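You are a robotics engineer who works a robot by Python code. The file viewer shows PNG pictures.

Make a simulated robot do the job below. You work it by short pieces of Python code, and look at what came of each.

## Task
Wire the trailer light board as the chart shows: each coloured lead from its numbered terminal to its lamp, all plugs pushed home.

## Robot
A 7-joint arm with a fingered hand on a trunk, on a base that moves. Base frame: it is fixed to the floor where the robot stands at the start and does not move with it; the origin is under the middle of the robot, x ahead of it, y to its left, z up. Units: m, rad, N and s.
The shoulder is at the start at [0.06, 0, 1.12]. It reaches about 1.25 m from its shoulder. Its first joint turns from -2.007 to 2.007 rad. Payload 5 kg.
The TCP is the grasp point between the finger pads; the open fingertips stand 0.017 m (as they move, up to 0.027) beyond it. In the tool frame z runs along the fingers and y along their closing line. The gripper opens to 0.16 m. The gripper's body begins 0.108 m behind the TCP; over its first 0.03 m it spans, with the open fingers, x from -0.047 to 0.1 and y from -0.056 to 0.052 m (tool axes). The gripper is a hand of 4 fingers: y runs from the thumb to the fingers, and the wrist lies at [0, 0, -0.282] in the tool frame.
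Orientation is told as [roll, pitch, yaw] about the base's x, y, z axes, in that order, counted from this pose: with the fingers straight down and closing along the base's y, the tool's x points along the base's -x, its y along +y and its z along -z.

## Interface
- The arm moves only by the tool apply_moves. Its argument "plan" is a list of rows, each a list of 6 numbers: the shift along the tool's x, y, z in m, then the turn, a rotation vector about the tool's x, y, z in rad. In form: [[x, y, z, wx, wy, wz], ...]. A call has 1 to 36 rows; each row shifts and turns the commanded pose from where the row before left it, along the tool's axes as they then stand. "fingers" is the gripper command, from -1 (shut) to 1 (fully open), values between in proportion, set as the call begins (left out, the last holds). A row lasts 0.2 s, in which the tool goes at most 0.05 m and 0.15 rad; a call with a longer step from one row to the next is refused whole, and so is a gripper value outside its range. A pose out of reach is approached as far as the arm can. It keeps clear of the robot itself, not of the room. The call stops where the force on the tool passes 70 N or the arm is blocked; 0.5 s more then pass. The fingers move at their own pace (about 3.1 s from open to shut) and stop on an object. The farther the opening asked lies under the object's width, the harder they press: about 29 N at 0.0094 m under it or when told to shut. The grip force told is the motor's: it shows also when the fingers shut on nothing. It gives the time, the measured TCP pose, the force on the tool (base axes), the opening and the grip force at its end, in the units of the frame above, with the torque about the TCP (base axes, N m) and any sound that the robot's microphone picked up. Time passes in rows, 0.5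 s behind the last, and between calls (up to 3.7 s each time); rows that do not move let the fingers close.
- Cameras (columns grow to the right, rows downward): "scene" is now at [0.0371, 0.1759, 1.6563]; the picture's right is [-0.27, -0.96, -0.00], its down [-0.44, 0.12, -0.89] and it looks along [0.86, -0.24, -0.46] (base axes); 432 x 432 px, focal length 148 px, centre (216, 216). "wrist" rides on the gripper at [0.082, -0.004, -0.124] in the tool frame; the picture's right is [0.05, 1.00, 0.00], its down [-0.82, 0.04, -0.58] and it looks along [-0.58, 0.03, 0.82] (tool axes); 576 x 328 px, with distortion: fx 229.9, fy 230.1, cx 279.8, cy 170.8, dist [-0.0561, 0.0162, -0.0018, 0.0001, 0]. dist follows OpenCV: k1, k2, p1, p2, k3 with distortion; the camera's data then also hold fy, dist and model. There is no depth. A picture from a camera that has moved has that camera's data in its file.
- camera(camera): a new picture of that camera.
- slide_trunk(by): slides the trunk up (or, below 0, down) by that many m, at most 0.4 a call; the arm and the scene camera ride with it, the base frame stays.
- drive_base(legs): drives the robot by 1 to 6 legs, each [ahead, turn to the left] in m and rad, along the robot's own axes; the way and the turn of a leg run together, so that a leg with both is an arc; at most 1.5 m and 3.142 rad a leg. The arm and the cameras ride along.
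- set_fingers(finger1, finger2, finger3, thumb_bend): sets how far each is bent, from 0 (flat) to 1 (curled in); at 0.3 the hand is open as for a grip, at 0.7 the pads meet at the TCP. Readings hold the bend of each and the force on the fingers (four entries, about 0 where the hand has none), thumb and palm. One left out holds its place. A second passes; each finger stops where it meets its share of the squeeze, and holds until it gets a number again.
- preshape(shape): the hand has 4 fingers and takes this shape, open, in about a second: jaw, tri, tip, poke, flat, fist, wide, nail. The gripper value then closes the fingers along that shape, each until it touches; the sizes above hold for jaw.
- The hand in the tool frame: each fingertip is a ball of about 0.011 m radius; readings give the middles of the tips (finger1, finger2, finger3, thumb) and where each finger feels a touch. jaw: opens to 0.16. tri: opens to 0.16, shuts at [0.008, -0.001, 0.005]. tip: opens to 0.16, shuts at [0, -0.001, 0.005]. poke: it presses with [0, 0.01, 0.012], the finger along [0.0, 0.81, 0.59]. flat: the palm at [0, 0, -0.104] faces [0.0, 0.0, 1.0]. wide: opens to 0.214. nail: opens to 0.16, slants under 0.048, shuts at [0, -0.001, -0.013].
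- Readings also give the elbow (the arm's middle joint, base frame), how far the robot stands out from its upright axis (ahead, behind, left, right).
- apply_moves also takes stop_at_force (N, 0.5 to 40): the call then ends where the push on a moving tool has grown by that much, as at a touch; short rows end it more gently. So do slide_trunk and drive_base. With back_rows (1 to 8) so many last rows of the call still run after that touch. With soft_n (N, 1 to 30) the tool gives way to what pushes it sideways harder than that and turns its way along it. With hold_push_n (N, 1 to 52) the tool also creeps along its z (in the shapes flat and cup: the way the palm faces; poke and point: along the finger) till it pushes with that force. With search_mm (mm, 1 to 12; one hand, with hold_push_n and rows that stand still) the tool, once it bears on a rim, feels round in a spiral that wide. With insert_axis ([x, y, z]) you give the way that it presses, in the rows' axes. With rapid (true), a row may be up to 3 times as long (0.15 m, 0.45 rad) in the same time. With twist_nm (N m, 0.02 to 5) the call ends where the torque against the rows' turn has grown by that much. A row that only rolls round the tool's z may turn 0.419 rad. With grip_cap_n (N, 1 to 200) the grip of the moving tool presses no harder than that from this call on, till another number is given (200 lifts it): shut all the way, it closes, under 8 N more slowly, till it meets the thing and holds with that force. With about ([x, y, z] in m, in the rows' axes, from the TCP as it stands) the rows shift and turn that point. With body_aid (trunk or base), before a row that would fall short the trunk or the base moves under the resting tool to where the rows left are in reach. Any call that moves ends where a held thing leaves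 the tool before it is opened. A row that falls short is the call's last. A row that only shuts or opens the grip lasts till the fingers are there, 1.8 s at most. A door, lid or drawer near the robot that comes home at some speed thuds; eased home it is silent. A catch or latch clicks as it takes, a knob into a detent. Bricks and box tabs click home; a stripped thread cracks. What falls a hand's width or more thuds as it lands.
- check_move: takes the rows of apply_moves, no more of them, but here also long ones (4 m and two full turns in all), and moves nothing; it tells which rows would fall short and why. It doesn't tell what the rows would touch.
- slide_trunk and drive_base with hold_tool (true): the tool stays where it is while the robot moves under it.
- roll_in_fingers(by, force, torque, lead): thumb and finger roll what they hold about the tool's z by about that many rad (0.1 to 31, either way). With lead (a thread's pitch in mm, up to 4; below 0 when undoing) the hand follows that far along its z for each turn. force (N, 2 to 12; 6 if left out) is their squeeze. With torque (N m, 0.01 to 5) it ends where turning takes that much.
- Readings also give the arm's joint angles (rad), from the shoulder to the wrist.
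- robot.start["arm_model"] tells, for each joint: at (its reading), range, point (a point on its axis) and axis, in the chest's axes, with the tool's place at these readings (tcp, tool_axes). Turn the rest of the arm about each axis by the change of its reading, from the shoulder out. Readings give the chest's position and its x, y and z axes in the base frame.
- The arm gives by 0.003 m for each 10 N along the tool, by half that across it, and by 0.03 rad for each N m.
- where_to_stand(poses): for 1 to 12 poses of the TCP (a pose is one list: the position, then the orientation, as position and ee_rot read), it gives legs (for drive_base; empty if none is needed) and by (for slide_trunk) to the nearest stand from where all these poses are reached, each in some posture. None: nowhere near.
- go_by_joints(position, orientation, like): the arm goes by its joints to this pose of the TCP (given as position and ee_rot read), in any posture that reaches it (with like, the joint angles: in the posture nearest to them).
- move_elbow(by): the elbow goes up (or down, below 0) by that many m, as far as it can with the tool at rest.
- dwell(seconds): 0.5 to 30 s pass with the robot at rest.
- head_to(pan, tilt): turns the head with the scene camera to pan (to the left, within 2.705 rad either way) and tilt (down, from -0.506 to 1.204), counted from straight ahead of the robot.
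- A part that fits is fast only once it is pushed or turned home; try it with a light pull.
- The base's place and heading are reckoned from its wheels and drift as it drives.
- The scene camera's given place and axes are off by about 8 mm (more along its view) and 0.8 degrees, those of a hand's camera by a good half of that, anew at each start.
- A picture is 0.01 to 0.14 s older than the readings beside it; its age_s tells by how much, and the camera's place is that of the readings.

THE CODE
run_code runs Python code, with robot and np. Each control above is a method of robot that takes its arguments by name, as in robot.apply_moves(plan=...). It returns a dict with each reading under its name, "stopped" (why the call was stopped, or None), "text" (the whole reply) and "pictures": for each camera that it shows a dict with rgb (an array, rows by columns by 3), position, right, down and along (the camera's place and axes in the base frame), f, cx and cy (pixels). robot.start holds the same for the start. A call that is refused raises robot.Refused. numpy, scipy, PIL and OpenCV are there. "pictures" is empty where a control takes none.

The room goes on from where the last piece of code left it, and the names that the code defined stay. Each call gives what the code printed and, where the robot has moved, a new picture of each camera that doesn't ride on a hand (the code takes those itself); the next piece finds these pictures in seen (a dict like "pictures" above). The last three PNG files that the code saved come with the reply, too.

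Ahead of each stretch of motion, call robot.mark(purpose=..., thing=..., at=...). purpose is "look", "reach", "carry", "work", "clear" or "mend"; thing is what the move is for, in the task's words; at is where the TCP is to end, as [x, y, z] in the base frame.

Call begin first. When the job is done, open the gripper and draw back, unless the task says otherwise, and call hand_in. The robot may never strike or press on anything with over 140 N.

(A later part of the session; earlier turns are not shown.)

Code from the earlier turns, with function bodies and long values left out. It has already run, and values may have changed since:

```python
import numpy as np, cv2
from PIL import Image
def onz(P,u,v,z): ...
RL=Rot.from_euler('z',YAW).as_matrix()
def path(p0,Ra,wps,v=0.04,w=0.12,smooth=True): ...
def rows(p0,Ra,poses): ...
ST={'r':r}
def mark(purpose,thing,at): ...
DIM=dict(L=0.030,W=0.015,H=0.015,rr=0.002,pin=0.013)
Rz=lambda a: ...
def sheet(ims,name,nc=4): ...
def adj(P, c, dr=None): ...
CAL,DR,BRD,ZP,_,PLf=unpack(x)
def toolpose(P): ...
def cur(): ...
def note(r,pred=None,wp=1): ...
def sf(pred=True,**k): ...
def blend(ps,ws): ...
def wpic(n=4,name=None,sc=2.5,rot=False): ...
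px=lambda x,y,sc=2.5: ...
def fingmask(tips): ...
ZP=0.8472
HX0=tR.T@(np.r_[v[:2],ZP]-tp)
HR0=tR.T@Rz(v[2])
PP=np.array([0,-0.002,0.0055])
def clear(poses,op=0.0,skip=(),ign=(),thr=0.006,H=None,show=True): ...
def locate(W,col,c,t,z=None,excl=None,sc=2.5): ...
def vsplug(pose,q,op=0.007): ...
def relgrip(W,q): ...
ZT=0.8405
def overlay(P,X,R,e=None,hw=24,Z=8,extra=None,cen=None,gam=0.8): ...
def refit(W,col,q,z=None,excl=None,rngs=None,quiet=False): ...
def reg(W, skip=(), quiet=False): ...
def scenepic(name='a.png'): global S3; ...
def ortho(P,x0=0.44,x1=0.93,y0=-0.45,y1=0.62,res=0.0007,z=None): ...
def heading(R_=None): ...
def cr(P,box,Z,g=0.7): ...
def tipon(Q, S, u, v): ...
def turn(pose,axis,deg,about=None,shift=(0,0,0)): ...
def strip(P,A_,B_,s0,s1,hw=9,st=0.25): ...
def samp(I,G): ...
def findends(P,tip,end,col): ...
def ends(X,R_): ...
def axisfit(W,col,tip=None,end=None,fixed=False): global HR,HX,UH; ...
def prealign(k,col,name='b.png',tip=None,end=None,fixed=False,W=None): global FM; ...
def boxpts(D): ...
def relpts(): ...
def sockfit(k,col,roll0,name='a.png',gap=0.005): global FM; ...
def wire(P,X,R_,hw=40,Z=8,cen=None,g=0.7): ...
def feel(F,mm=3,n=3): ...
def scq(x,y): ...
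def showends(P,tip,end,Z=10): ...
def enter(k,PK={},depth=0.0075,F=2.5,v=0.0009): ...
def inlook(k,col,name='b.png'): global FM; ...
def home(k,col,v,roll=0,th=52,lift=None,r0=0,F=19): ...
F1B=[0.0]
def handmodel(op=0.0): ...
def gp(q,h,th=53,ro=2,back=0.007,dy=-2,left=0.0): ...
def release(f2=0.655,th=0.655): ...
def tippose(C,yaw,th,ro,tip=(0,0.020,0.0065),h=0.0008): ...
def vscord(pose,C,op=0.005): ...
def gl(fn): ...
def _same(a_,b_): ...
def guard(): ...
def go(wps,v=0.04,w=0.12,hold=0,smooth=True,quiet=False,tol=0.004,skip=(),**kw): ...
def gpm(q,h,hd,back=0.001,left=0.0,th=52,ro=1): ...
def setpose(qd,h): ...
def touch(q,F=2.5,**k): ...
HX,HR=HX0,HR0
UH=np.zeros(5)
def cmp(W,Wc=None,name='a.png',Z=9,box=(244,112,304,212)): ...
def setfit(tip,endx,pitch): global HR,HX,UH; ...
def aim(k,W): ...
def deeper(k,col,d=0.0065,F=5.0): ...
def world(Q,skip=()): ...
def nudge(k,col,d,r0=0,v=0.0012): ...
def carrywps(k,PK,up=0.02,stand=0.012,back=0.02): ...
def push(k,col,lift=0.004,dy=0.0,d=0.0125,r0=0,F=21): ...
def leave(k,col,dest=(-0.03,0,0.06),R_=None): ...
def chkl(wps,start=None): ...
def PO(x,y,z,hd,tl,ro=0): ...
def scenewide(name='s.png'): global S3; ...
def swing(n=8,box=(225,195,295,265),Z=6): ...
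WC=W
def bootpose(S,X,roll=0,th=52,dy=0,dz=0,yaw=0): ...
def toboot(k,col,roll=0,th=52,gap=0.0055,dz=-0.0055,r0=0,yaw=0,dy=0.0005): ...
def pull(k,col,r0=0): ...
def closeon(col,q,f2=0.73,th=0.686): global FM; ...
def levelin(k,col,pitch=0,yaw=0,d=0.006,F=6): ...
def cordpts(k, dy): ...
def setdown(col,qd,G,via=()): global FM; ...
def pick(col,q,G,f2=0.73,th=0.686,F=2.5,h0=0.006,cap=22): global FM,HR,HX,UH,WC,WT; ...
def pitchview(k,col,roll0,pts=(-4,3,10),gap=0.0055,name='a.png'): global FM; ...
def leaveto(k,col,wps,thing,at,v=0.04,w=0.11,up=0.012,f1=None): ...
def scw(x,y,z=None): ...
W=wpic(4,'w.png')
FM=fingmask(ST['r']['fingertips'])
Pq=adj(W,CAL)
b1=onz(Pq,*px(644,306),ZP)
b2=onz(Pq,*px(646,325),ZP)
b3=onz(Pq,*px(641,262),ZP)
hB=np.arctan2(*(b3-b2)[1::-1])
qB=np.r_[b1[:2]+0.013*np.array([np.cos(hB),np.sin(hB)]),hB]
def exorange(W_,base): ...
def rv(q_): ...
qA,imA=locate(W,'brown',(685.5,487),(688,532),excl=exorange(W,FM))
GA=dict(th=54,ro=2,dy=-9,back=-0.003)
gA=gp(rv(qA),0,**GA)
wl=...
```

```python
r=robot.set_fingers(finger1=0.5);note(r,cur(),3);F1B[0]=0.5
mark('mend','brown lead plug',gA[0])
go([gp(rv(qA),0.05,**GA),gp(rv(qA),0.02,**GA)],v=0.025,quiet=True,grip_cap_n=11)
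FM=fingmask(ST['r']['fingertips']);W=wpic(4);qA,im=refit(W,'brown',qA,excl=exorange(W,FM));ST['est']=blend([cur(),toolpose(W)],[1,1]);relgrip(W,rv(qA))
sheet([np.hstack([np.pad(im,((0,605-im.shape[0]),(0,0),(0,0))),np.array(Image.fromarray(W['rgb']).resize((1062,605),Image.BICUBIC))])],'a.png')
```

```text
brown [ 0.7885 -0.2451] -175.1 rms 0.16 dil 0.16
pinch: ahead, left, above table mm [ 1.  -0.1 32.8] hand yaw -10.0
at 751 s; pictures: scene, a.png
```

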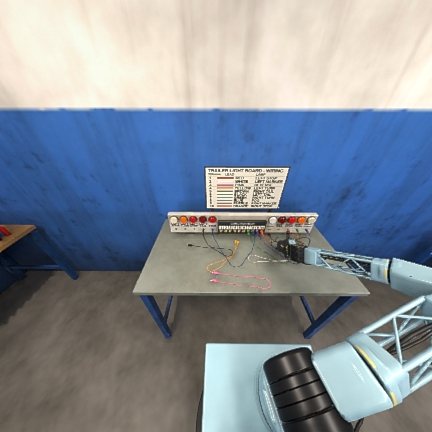

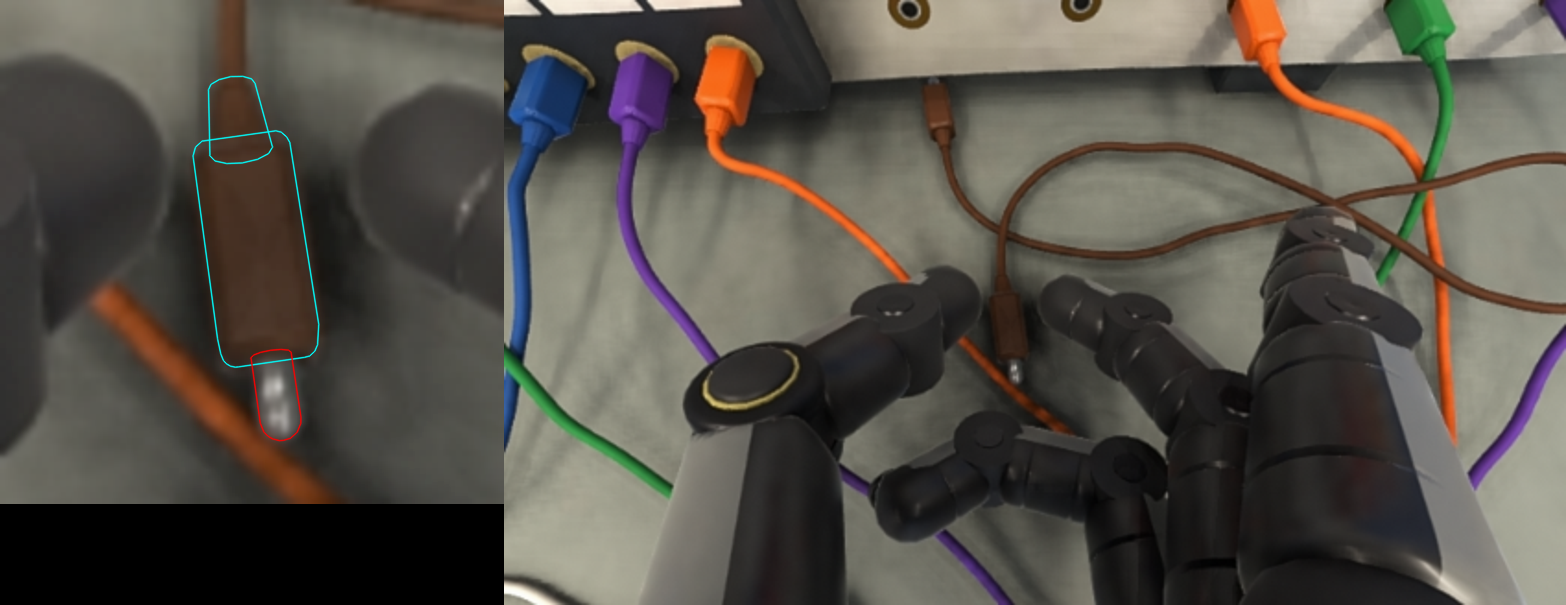

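```python
print(ST['r']['bend'],ST['r']['fingertips'],ST['r']['finger forces']);W=wpic(2,'w.png');r=robot.camera(camera='wrist');print(r.keys());print(r['text'])
```

```text
[0.22, 0.65, 1.0, 0.65] [[0.0292, 0.0984, 0.0048], [-0.0004, 0.02, 0.0063], [-0.0295, -0.0262, -0.0535], [-0.0002, -0.0216, 0.0043]] [0.0, 0.0, 0.1, 0.1, 0.0, 0.0]
dict_keys(['stopped', 'text', 'taken', 'pictures'])
taken
at 751 s; pictures: w.png
```

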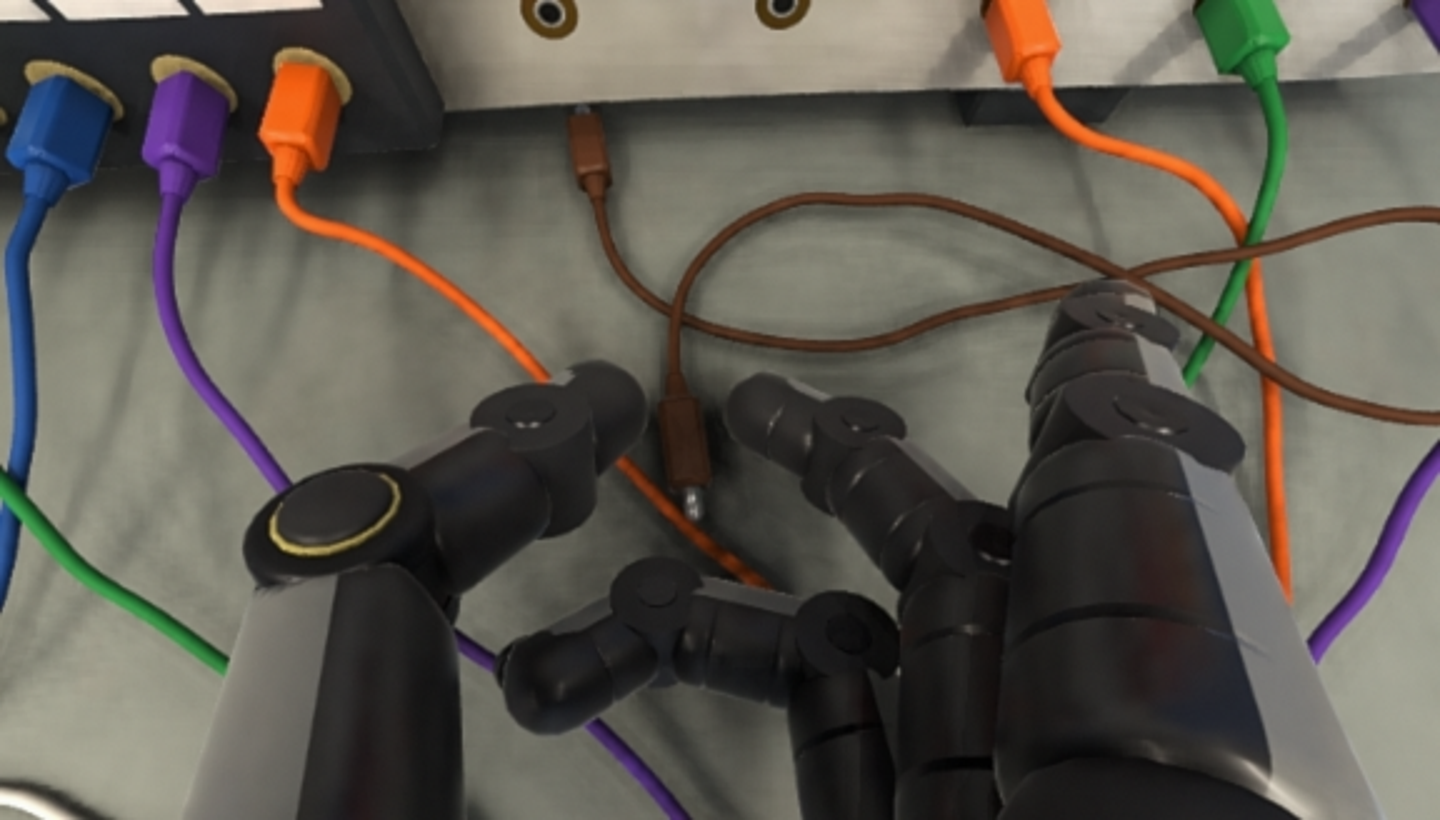

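```python
F1B[0]=0.22
def pickL(col,q,G,rev=False,f2=0.73,th=0.686,F=2.5,h0=0.006,cap=11,ex=None):
    global FM,WT,WC,HX0,HR0,HX,HR,UH
    g_=lambda q_,h:gp(rv(q_) if rev else q_,h,**G);E_=lambda W_:(ex(W_,FM) if ex else FM)
    go([g_(q,h0)],v=0.014,w=0.09,quiet=True,grip_cap_n=cap)
    FM=fingmask(ST['r']['fingertips']);W_=wpic(4);q,im=refit(W_,col,q,excl=E_(W_));ST['est']=blend([cur(),toolpose(W_)],[1,1]);relgrip(W_,rv(q) if rev else q)
    r=go([g_(q,min(0.003,h0-0.001)),g_(q,-0.005)],v=0.0012,w=0.03,smooth=False,stop_at_force=F,quiet=True)
    p_,R_=cur();hh=(p_+R_@PP)[2]-ZT;print('touch' if r['stopped'] else 'NO TOUCH',round(hh*1000,1),r['finger forces'],(np.array(r['force'])@RL).round(1))
    if hh>0.0133:
        r=go([g_(q,-0.005)],v=0.001,smooth=False,stop_at_force=F+0.7,quiet=True)
        p_,R_=cur();hh=(p_+R_@PP)[2]-ZT;print('touch2' if r['stopped'] else 'NO TOUCH',round(hh*1000,1),r['finger forces'],(np.array(r['force'])@RL).round(1))
    WT=wpic(4)
    if hh>0.0138:sheet([cr(WT,(214,102,334,222),7,0.6)],'a.png');print('too high, not closed');return q,r
    for i_ in range(3):
        r=sf(finger2=f2,thumb_bend=th);ff=r['finger forces'];tt=r['fingertips']
        if min(ff[1],ff[4])>cap*0.3 and tt[1][1]-tt[3][1]<0.0345:break
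    FM=fingmask(r['fingertips']);WC=wpic(4);tp,tR=toolpose(WC);z=(tp+tR@PP)[2]-0.0006-DIM['H']/2;v,im=refit(WC,col,q,z,excl=E_(WC));relgrip(WC,rv(v) if rev else v)
    HX0=tR.T@(np.r_[v[:2],z]-tp);HR0=tR.T@Rz(v[2]);HX,HR=HX0,HR0;UH=np.zeros(5)
    sheet([cr(WT,(234,112,314,212),7,0.6),cr(WC,(234,112,314,212),7,0.6),im],'a.png');return v,r
GA=dict(th=54,ro=2,dy=-9,back=-0.0045,left=-0.0005)
qA,r=pickL('brown',qA,GA,rev=True,ex=exorange)
```

```text
brown [ 0.7881 -0.2442] -176.1 rms 0.21 dil 0.19
pinch: ahead, left, above table mm [ 5.5  0.3 19.2] hand yaw -8.0
touch 13.1 [0.0, 1.1, 0.0, 0.1, 0.0, 0.0] [-0.2  0.4  2.3]
t 755.0 p [ 0.7852 -0.2452  0.8563] F [0.1 0.  2. ] gap 0.0708 grip 4.7 ff [0.0, 4.4, 0.0, 0.0, 4.6, 0.1] q [1.347, 1.285, 1.147, 2.129, 0.426, -0.653, 0.082] stop None ['mean force: [-0.5, 0.69, 1.86]', 'touch: [-, [-0.0011, 0.0091, 0.0045], -, [-0.0001, -0.0029, 0.0061]]', 'stops so far: 1, the hardest at 83 N']
   [[0.0294, 0.0649, 0.0101], [0.0004, 0.019, 0.0065], [-0.0295, -0.0262, -0.0535], [0.0004, -0.0153, 0.0027]] [0.42, 0.67, 1.0, 0.68]
brown [ 0.7878 -0.2491] -174.0 rms 0.16 dil -0.04
pinch: ahead, left, above table mm [ 5.1  3.5 12.7] hand yaw -10.9
at 755 s; pictures: scene, a.png
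```

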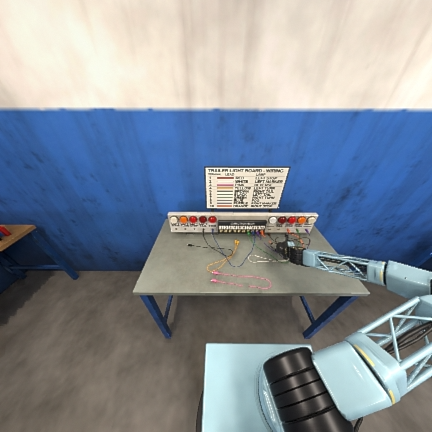

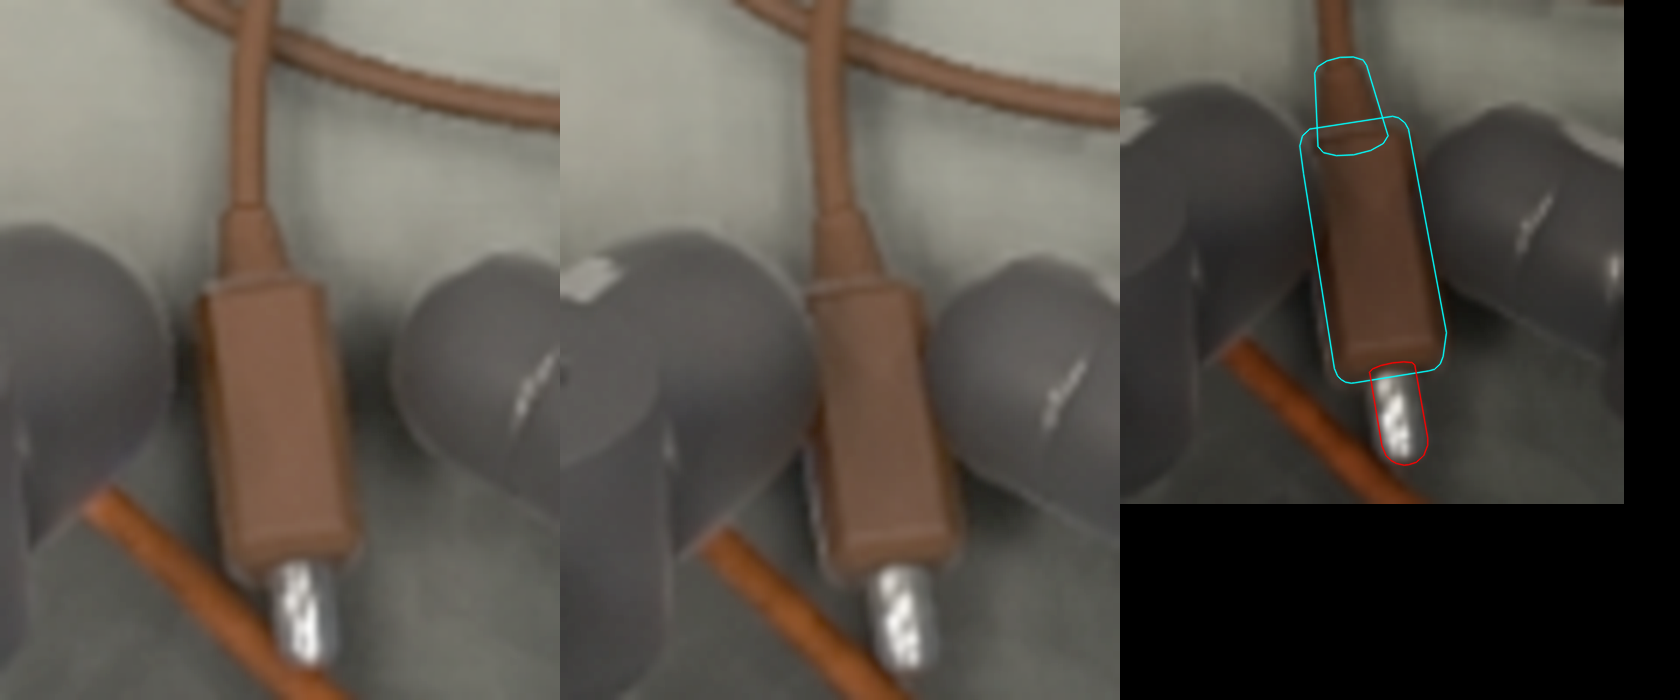

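```python
p_,R_=cur()
wl=[(p_+[0,0,0.02],R_),PO(0.765,-0.265,0.94,-4,50),PO(0.66,-0.345,1.09,-4,42),PO(0.55,-0.42,1.20,-8,36),PO(0.485,-0.46,1.245,-14,34)]
chkl(wl);mark('mend','brown lead',wl[-1][0])
r=go(wl[:2],v=0.02,quiet=True);print(r['finger forces'],r['fingertips'],(np.array(r['force'])@RL).round(1))
if min(r['finger forces'][1],r['finger forces'][4])>3 and np.linalg.norm(r['force'])<2.5:
    Wa=wpic(1);r=go(wl[2:],v=0.035);print(r['fingertips'])
W=wpic(3,'w.png');scenewide();sheet([cr(Wa,(204,102,344,242),5,0.6),cr(W,(204,102,344,242),5,0.6)],'a.png')
```

```text
every row is in reach
[0.0, 4.3, 0.0, 0.0, 4.2, 0.0] [[0.0294, 0.0649, 0.0101], [0.0004, 0.019, 0.0065], [-0.0295, -0.0262, -0.0535], [-0.0002, -0.0136, 0.0031]] [0.7 0.2 0.2]
t 761.0 p [ 0.4844 -0.4601  1.2453] F [ 0.  -0.1 -0.4] gap 0.07 grip 4.2 ff [0.0, 4.1, 0.0, 0.0, 4.1, 0.1] q [1.386, 0.014, 0.36, 1.958, 0.567, 0.81, 0.464] stop None ['touch: [-, [-0.0018, 0.0105, 0.0048], -, [-0.0001, -0.0046, 0.0058]]', "joints allow a turn about the tool's z of: [2.443, -3.316]", 'stops so far: 1, the hardest at 83 N']
  est [ 0.4844 -0.4598  1.2449] err [-0.0006 -0.0001  0.0003] 0.0026
[[0.0294, 0.0649, 0.0101], [0.0004, 0.019, 0.0065], [-0.0295, -0.0262, -0.0535], [-0.0002, -0.0136, 0.0031]]
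at 762 s; pictures: scene, w.png, s.png, a.png
```

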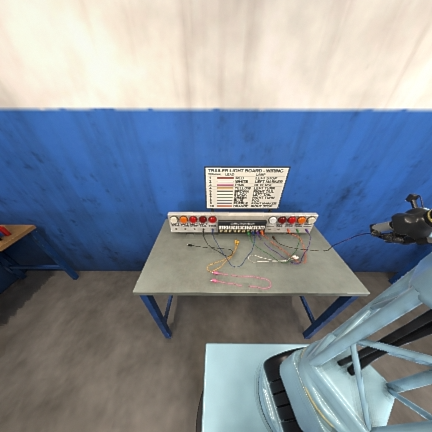

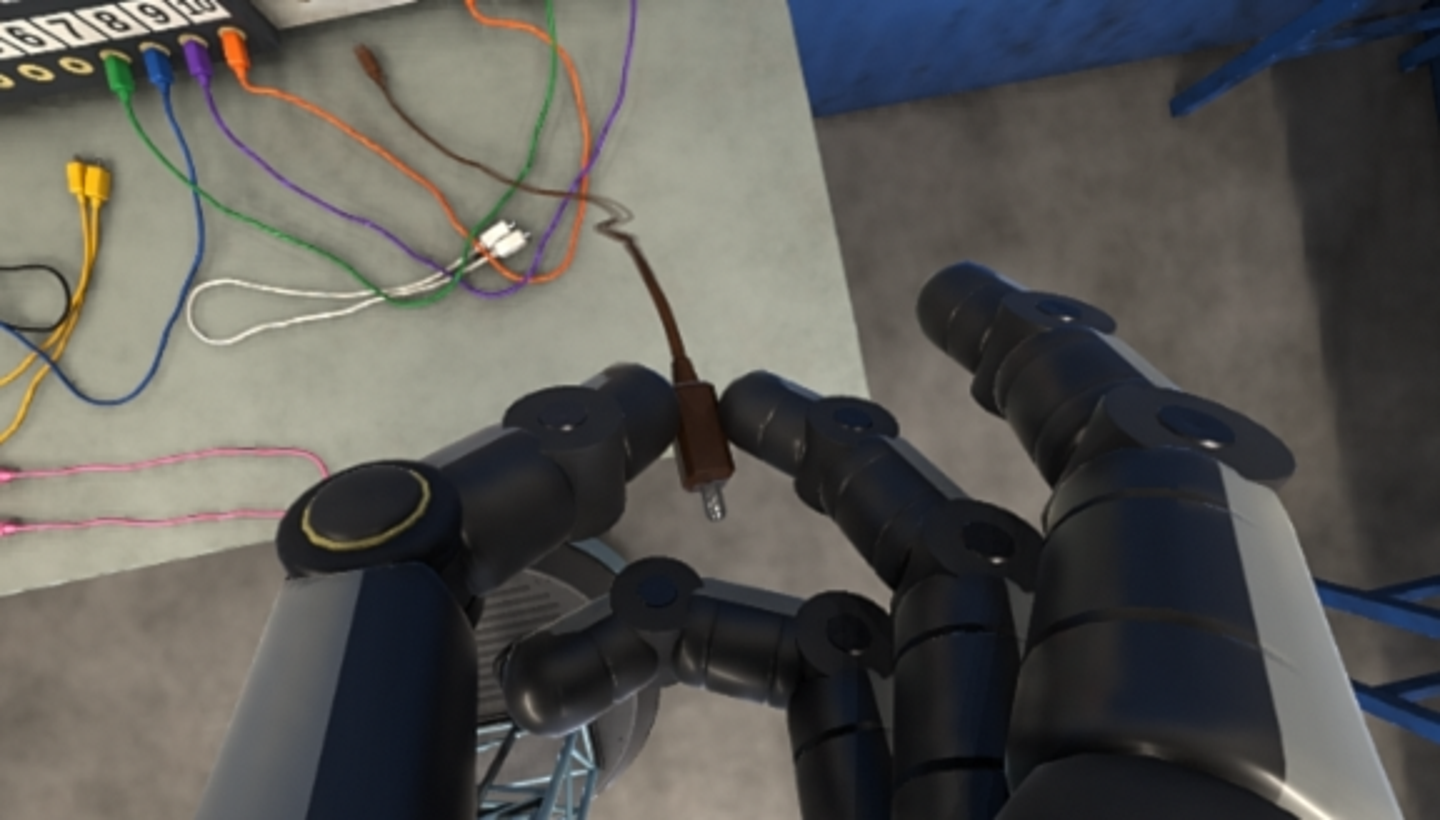

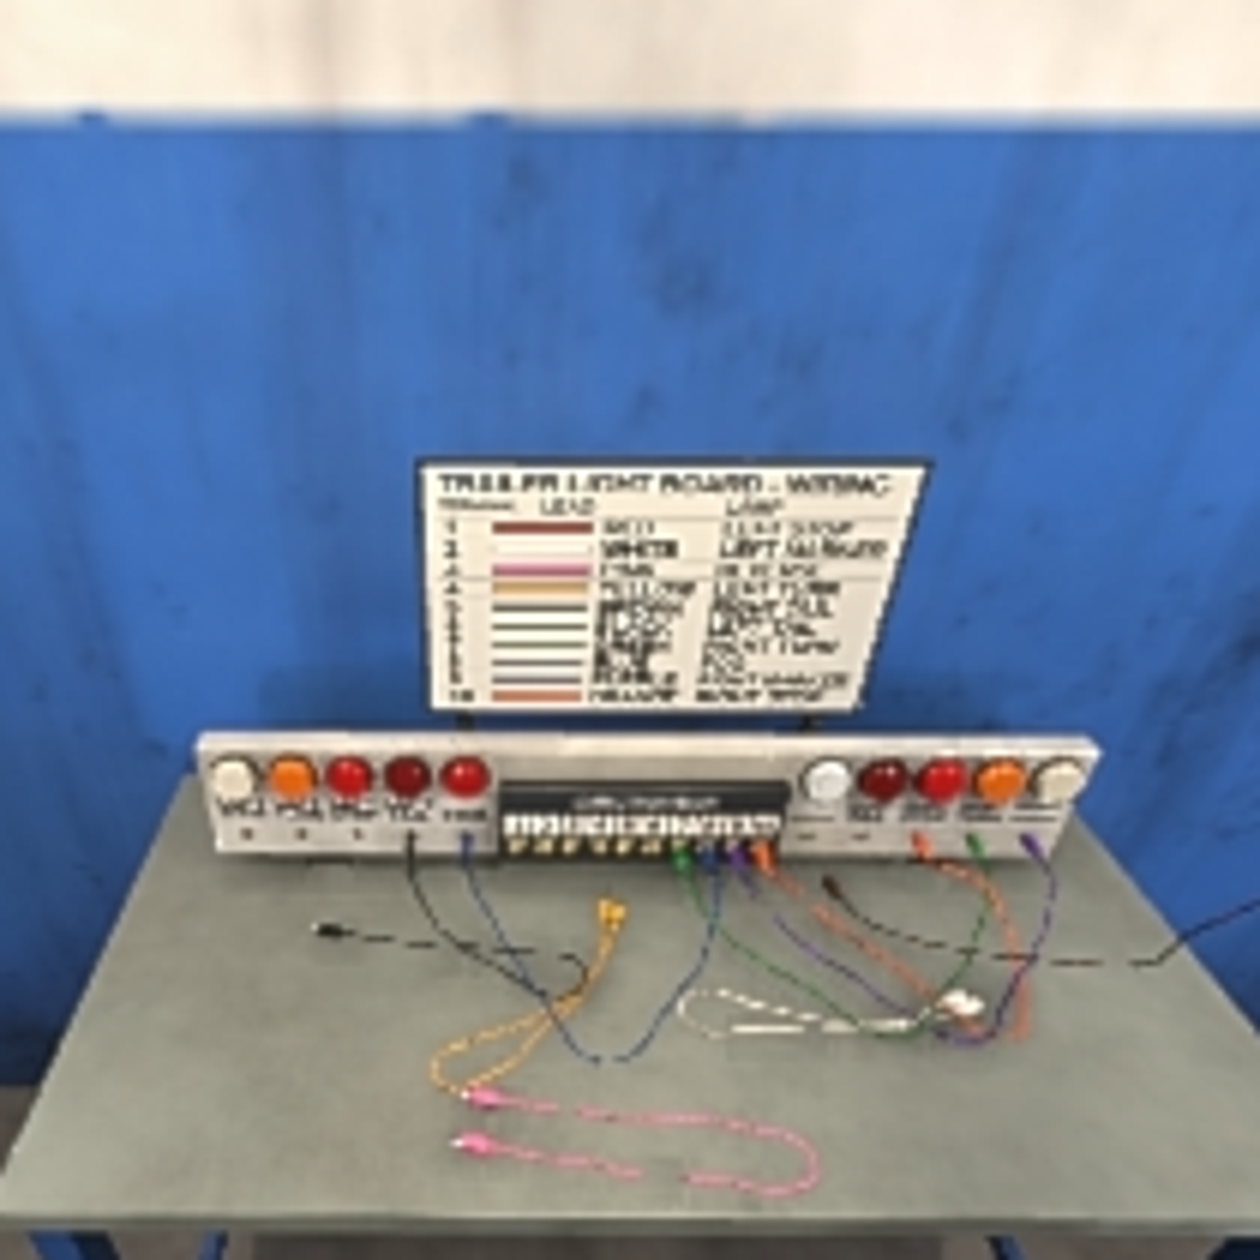

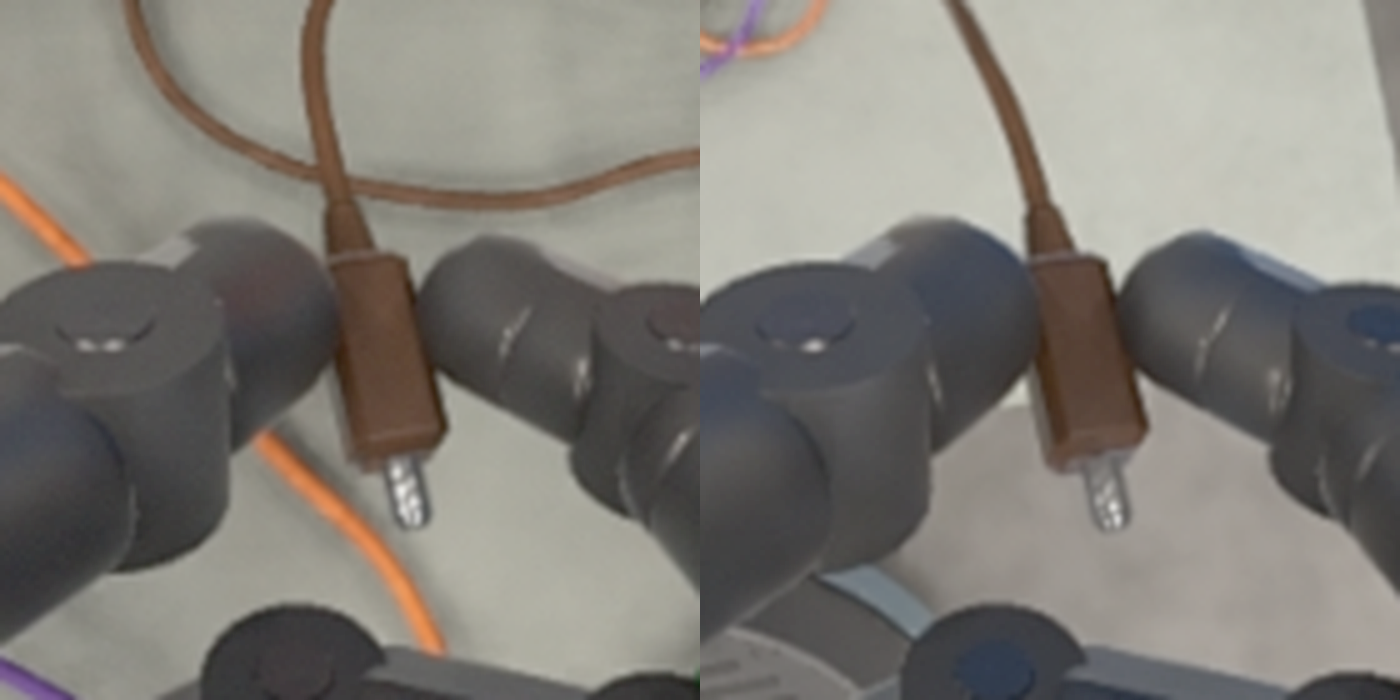

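```python
qB,im=locate(W,'brown',(369,63),(360,44));print(qB)
bt=qB[:2]-0.024*np.array([np.cos(qB[2]),np.sin(qB[2])]);hd_=np.linalg.norm(cur()[0][:2]-bt);print(hd_)
tg=np.array([0.778,-0.272])+hd_*np.array([np.cos(np.radians(203)),np.sin(np.radians(203))]);print(tg)
qd=np.array([0.607,-0.085,np.radians(92)])
w1=[PO(tg[0],tg[1],1.245,-14,34)]
w2=[PO(0.45,-0.37,1.18,-32,38),PO(0.545,-0.23,1.03,-64,47),PO(0.595,-0.12,0.92,-90,53),setpose(qd,0.018)]
print(w2[-1][0],heading(w2[-1][1]));chkl(w1+w2)
```

```text
brown [ 0.8741 -0.2344] 18.6 rms 0.07 dil -0.16
[ 0.8741 -0.2344  0.325 ]
0.42667882144553376
[ 0.3852 -0.4387]
[ 0.6092 -0.0853  0.8749] -97.35288109019099
every row is in reach
at 762 s; pictures: scene
```

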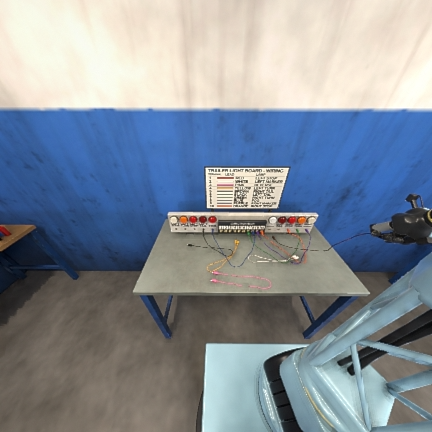

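```python
mark('mend','brown lead',w2[-1][0])
r=go(w1,v=0.025,quiet=True);Wa=wpic(1);print(r['finger forces'])
r=go(w2,v=0.035,w=0.12);W=wpic(2,'w.png');sheet([np.array(Image.fromarray(Wa['rgb']).resize((1152,656),Image.BICUBIC))],'b.png');scenepic('s.png')
```

```text
[0.1, 4.0, 0.0, 0.0, 4.1, 0.2]
t 767.5 p [ 0.5057 -0.2873  1.0932] F [-0.7 -0.5 -0.4] gap 0.0696 grip 4.3 ff [0.1, 3.9, 0.1, 0.0, 4.1, 0.0] q [1.812, -0.312, 1.25, 2.517, 0.433, 0.016, 1.553] stop None ['touch: [-, [-0.0016, 0.0098, 0.0052], -, [-0.0001, -0.0032, 0.005]]', 'out of reach, approached as far as the arm can: row 9 (row 9: joint 2 at its end (1 is at the shoulder); short by 0.017 m and 0.052 rad)', "joints allow a turn about the tool's z of: [3.84, -6.283]", 'stops so far: 1, the hardest at 83 N']
  est [ 0.5067 -0.287   1.0924] err [-0.1036 -0.202   0.2183] 0.8636
at 768 s; pictures: scene, w.png, b.png, s.png
```

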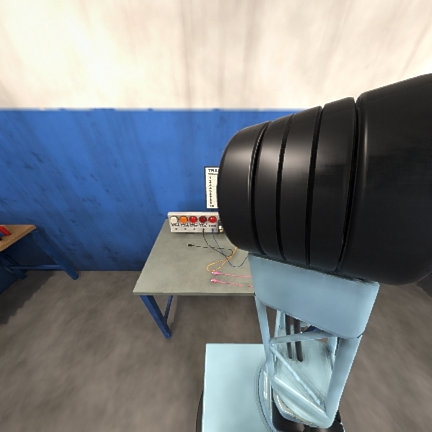

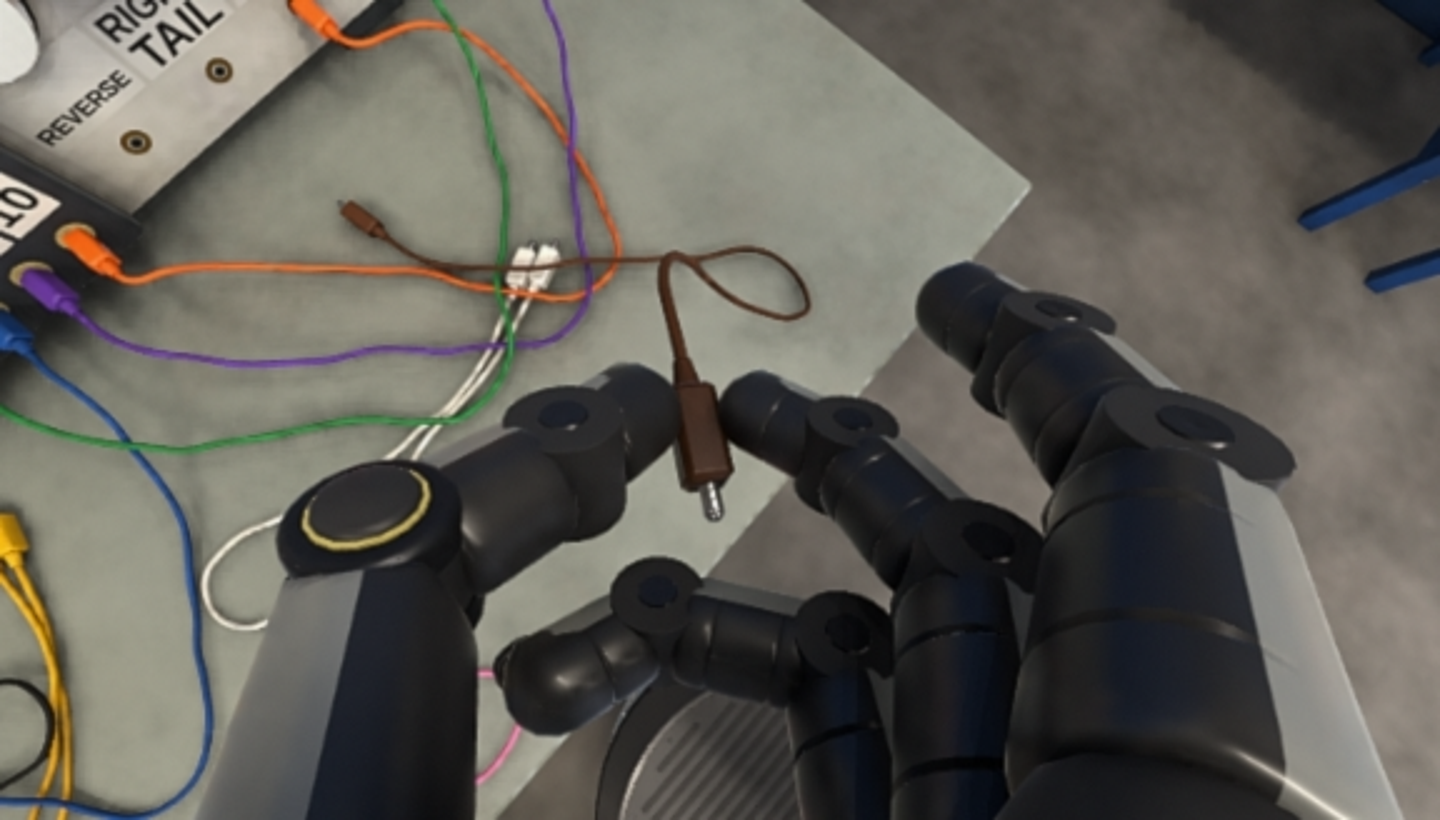

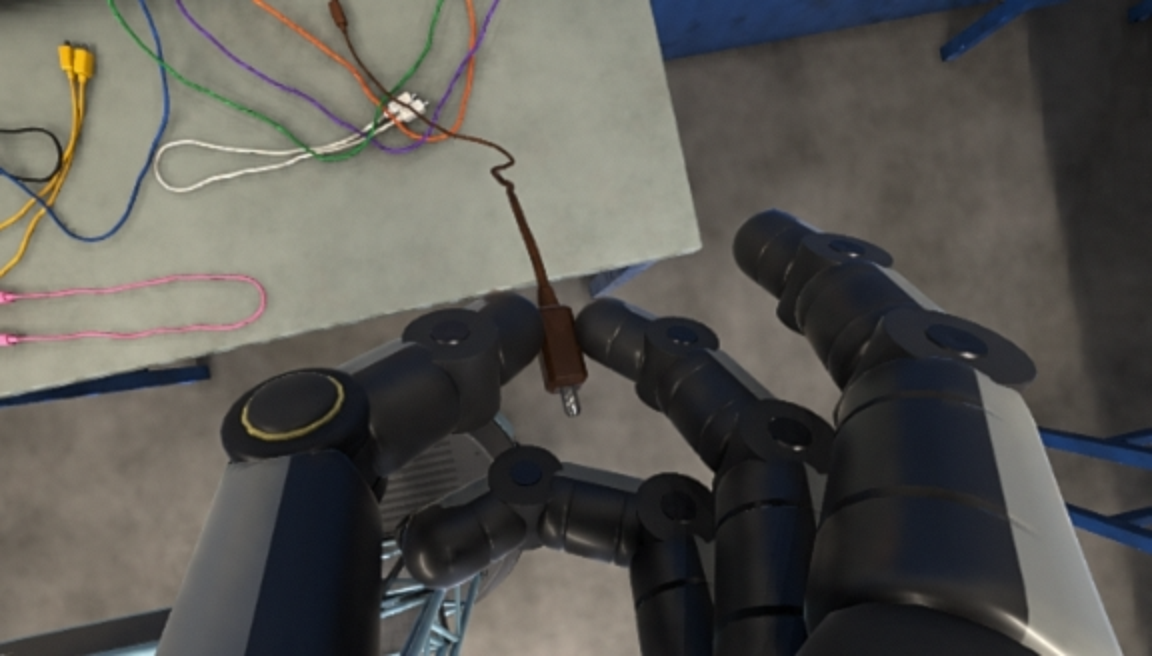

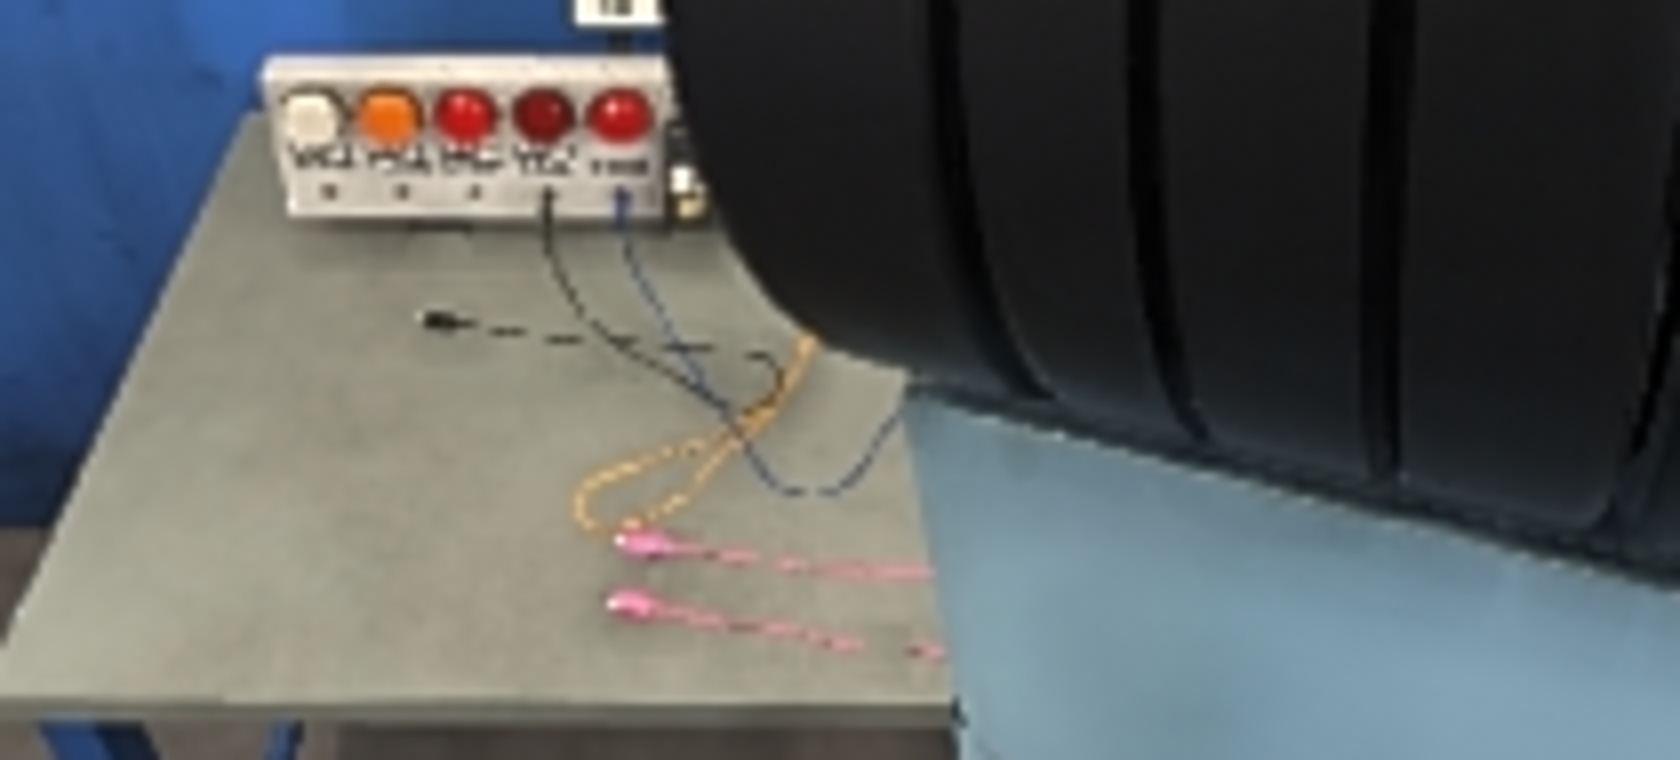

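```python
def chkd(wps,v=0.04,w=0.12):
    p0,Ra=cur();ps=path(p0,Ra,wps,v,w);pl=rows(p0,Ra,ps);print(len(pl),'rows',robot.check_move(plan=pl[:36])['text'].split('\nfingertips')[0][:700])
print(heading())
w2=[PO(0.575,-0.27,1.05,-58,46),PO(0.615,-0.19,0.97,-80,52),PO(0.612,-0.115,0.91,-94,54),setpose(qd,0.018)]
chkd(w2,0.035,0.12)
qB,im=locate(W,'brown',(358,216),(338,202));print(qB)
```

```text
-51.336064675773414
12 rows would fall short: row 2, 3, 4, 5, 6, 7, 8, 9, 10, 11 (row 2: joint 1, 2, 7 at its end (1 is at the shoulder); short by 0.018 m and 0.035 rad; another posture of the arm reaches the last pose; with body_aid the robot looks for a place from which the rows are in reach)
brown [ 0.8024 -0.273 ] 5.3 rms 0.07 dil -0.14
[ 0.8024 -0.273   0.0922]
at 768 s; pictures: scene
```

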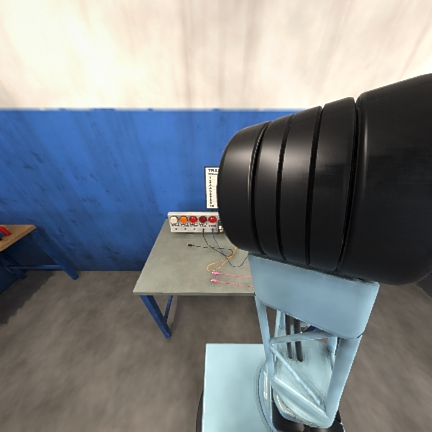

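```python
for nm,ws in dict(
 a=[PO(0.60,-0.33,1.06,-48,46),PO(0.65,-0.25,1.0,-65,50),PO(0.625,-0.14,0.92,-88,54),setpose(qd,0.018)],
 b=[PO(0.58,-0.33,1.06,-35,46),PO(0.66,-0.28,1.0,-35,50),PO(0.66,-0.18,0.96,-60,54),PO(0.62,-0.11,0.91,-90,54),setpose(qd,0.018)],
 c=[PO(0.56,-0.30,1.0,-55,50),PO(0.60,-0.24,0.93,-70,54),PO(0.607,-0.2,0.88,-75,54)],
 d=[PO(0.58,-0.32,1.04,-40,44),PO(0.62,-0.25,0.97,-50,50),PO(0.612,-0.15,0.91,-75,54),setpose(qd,0.018)]).items():
    print(nm);chkd(ws,0.03,0.08)
print(ST['r']['elbow'] if 'elbow' in ST['r'] else ST['r'].keys())
```

```text
a
17 rows would fall short: row 2 (row 2: joint 1, 2 at its end (1 is at the shoulder); short by 0.011 m and 0.0 rad; another posture of the arm reaches the last pose; with body_aid the robot looks for a place from which the rows are in reach)
b
24 rows every row is in reach
c
12 rows would fall short: row 2 (row 2: joint 1, 4 at its end (1 is at the shoulder); short by 0.009 m and 0.017 rad; another posture of the arm reaches the last pose; with body_aid the robot looks for a place from which the rows are in reach)
d
20 rows would fall short: row 2 (row 2: joint 1 at its end (1 is at the shoulder); short by 0.009 m and 0.017 rad; another posture of the arm reaches the last pose; with body_aid the robot looks for a place from which the rows are in reach)
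[0.7713, -0.7888, 1.5992]
at 768 s; pictures: scene
```

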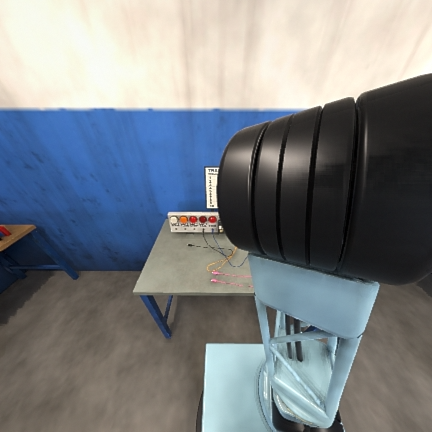

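```python
wb=[PO(0.58,-0.33,1.06,-35,46),PO(0.66,-0.28,1.0,-35,50),PO(0.66,-0.18,0.96,-60,54),PO(0.62,-0.11,0.91,-90,54),setpose(qd,0.018)]
r=go(wb,v=0.03,w=0.08);W=wpic(2,'w.png');scenepic('s.png')
```

```text
t 773.8 p [ 0.6083 -0.0876  0.8736] F [-0.2  0.1 -0.4] gap 0.0695 grip 3.7 ff [0.1, 3.8, 0.1, 0.0, 3.9, 0.0] q [0.45, 1.023, 0.892, 2.03, 1.737, -1.714, 1.48] stop None ['touch: [-, [-0.0016, 0.0102, 0.0056], -, [-0.0001, -0.0031, 0.005]]', "joints allow a turn about the tool's z of: [1.571, -4.363]", 'stops so far: 1, the hardest at 83 N']
  est [ 0.6093 -0.0863  0.8739] err [-0.0009 -0.0023 -0.0013] 0.0063
at 774 s; pictures: scene, w.png, s.png
```

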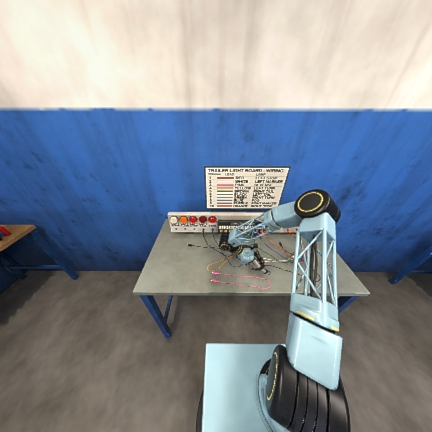

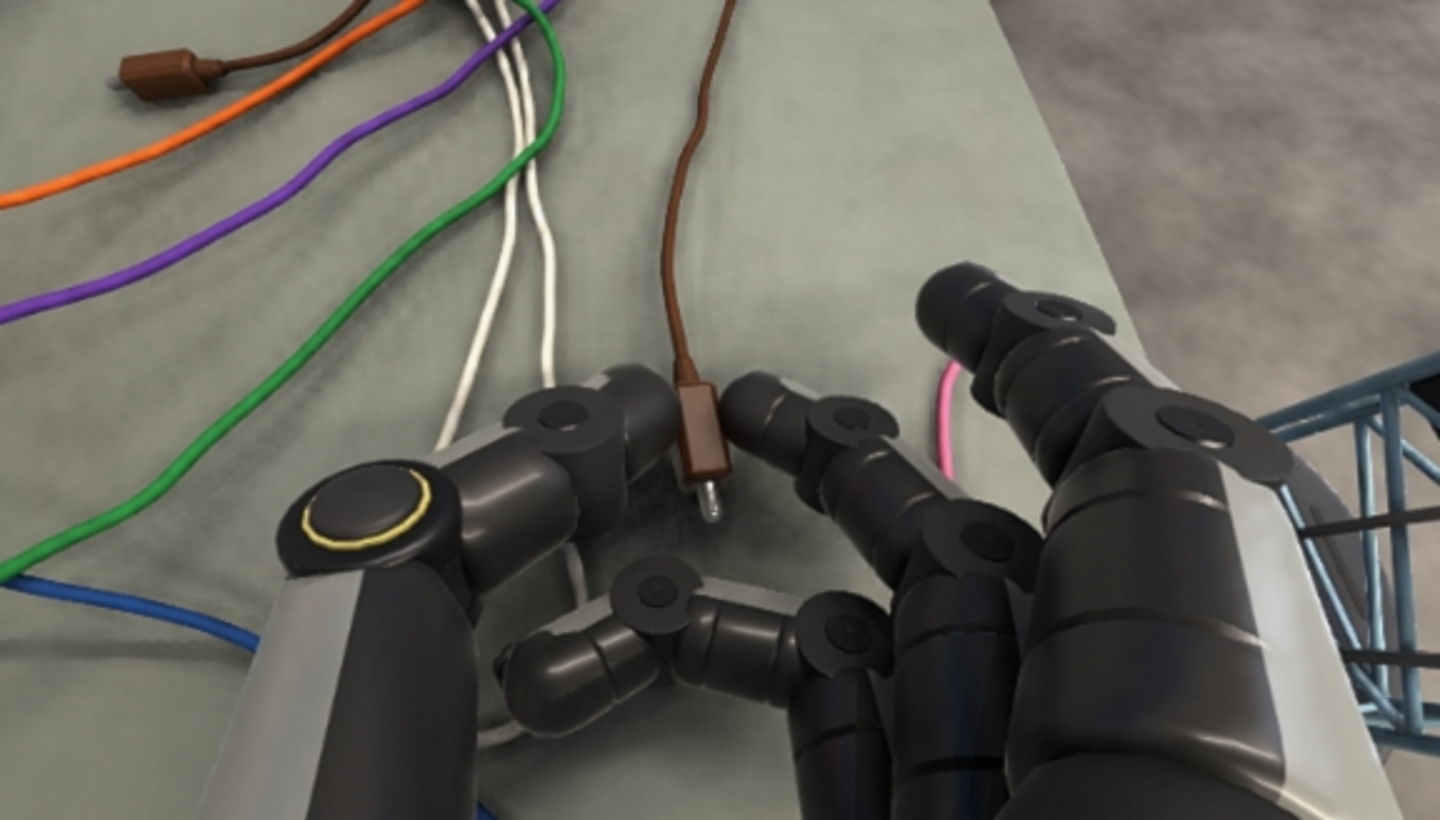

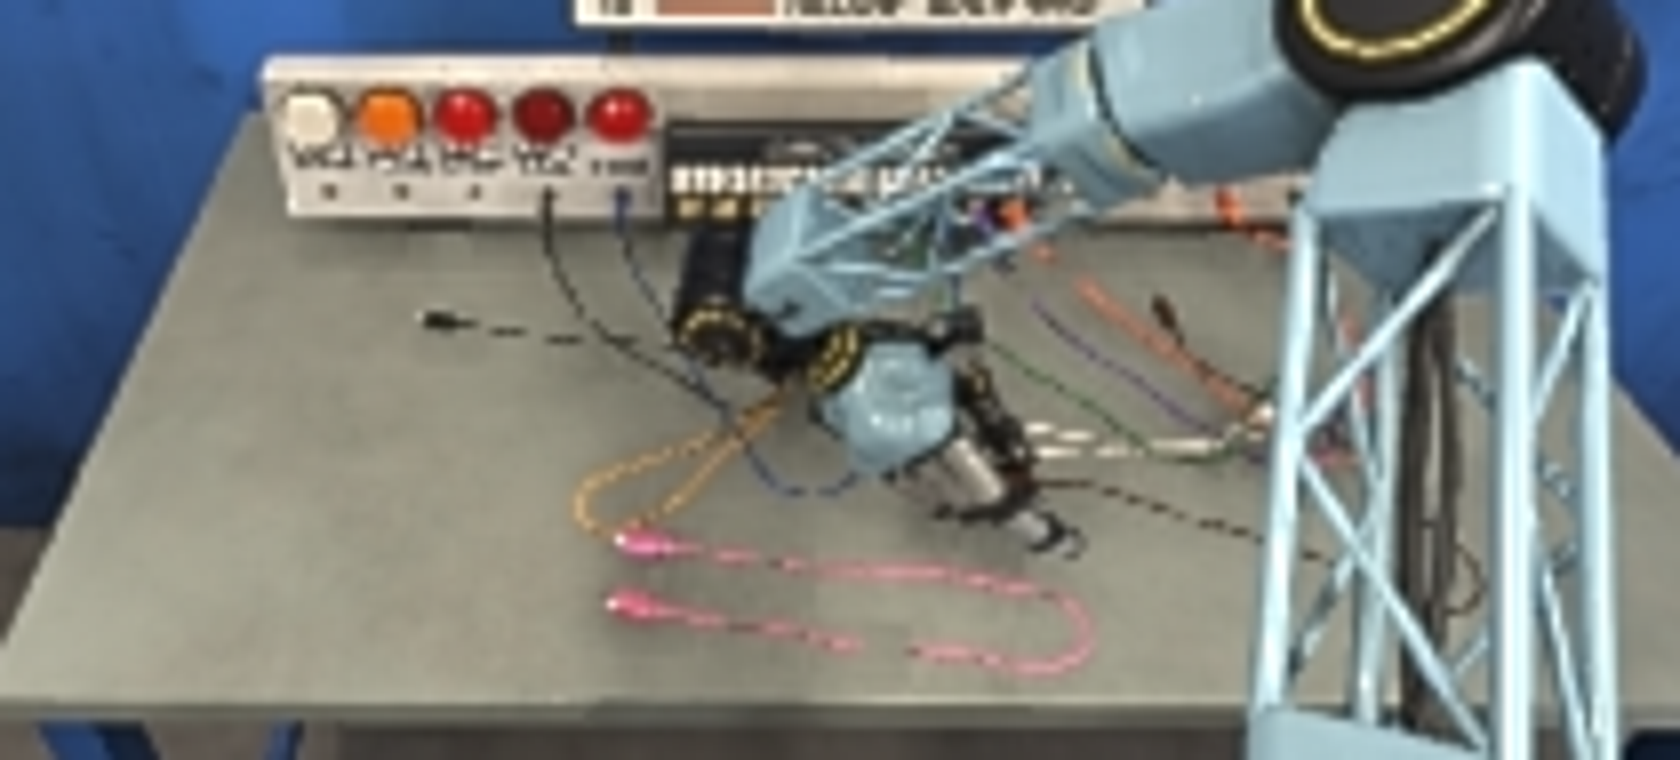

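```python
qd=np.array([0.598,-0.083,np.radians(90)])
go([setpose(qd,0.003)],v=0.008,quiet=True)
r=go([setpose(qd,-0.004)],v=0.001,smooth=False,stop_at_force=2,quiet=True,grip_cap_n=22);print('down',bool(r['stopped']),round((cur()[0]+cur()[1]@PP)[2]-ZT,4))
r=release(0.652,0.652);F1B[0]=0;print(r['bend']);FM=fingmask(r['fingertips']);W=wpic(3,'w.png');qBH,im=refit(W,'brown',qd,excl=FM);relgrip(W,rv(qBH))
G=dict(th=54.5,ro=2,dy=-6,back=0.007)
p_,R_=cur();wl=[(p_+[0,0,0.03],R_),PO(0.64,-0.13,0.95,-75,54),PO(0.73,-0.22,0.965,-30,54,1),gp(qB,0.06,**G)];chkd(wl,0.035,0.11)
for dy_ in (0,):clear([gp(qB,0,**G)],0.005,thr=0.03)
```

```text
down True 0.0146
[0.28, 0.65, 1.0, 0.65]
brown [ 0.6006 -0.081 ] 91.3 rms 0.19 dil 0.44
pinch: ahead, left, above table mm [ 8.2  2.  15. ] hand yaw -11.9
19 rows every row is in reach
clearance mm {'f2/table': (0.7, 0), 'f3/table': (3.5, 0), 'th/table': (0.2, 0)}
at 778 s; pictures: scene, w.png
```

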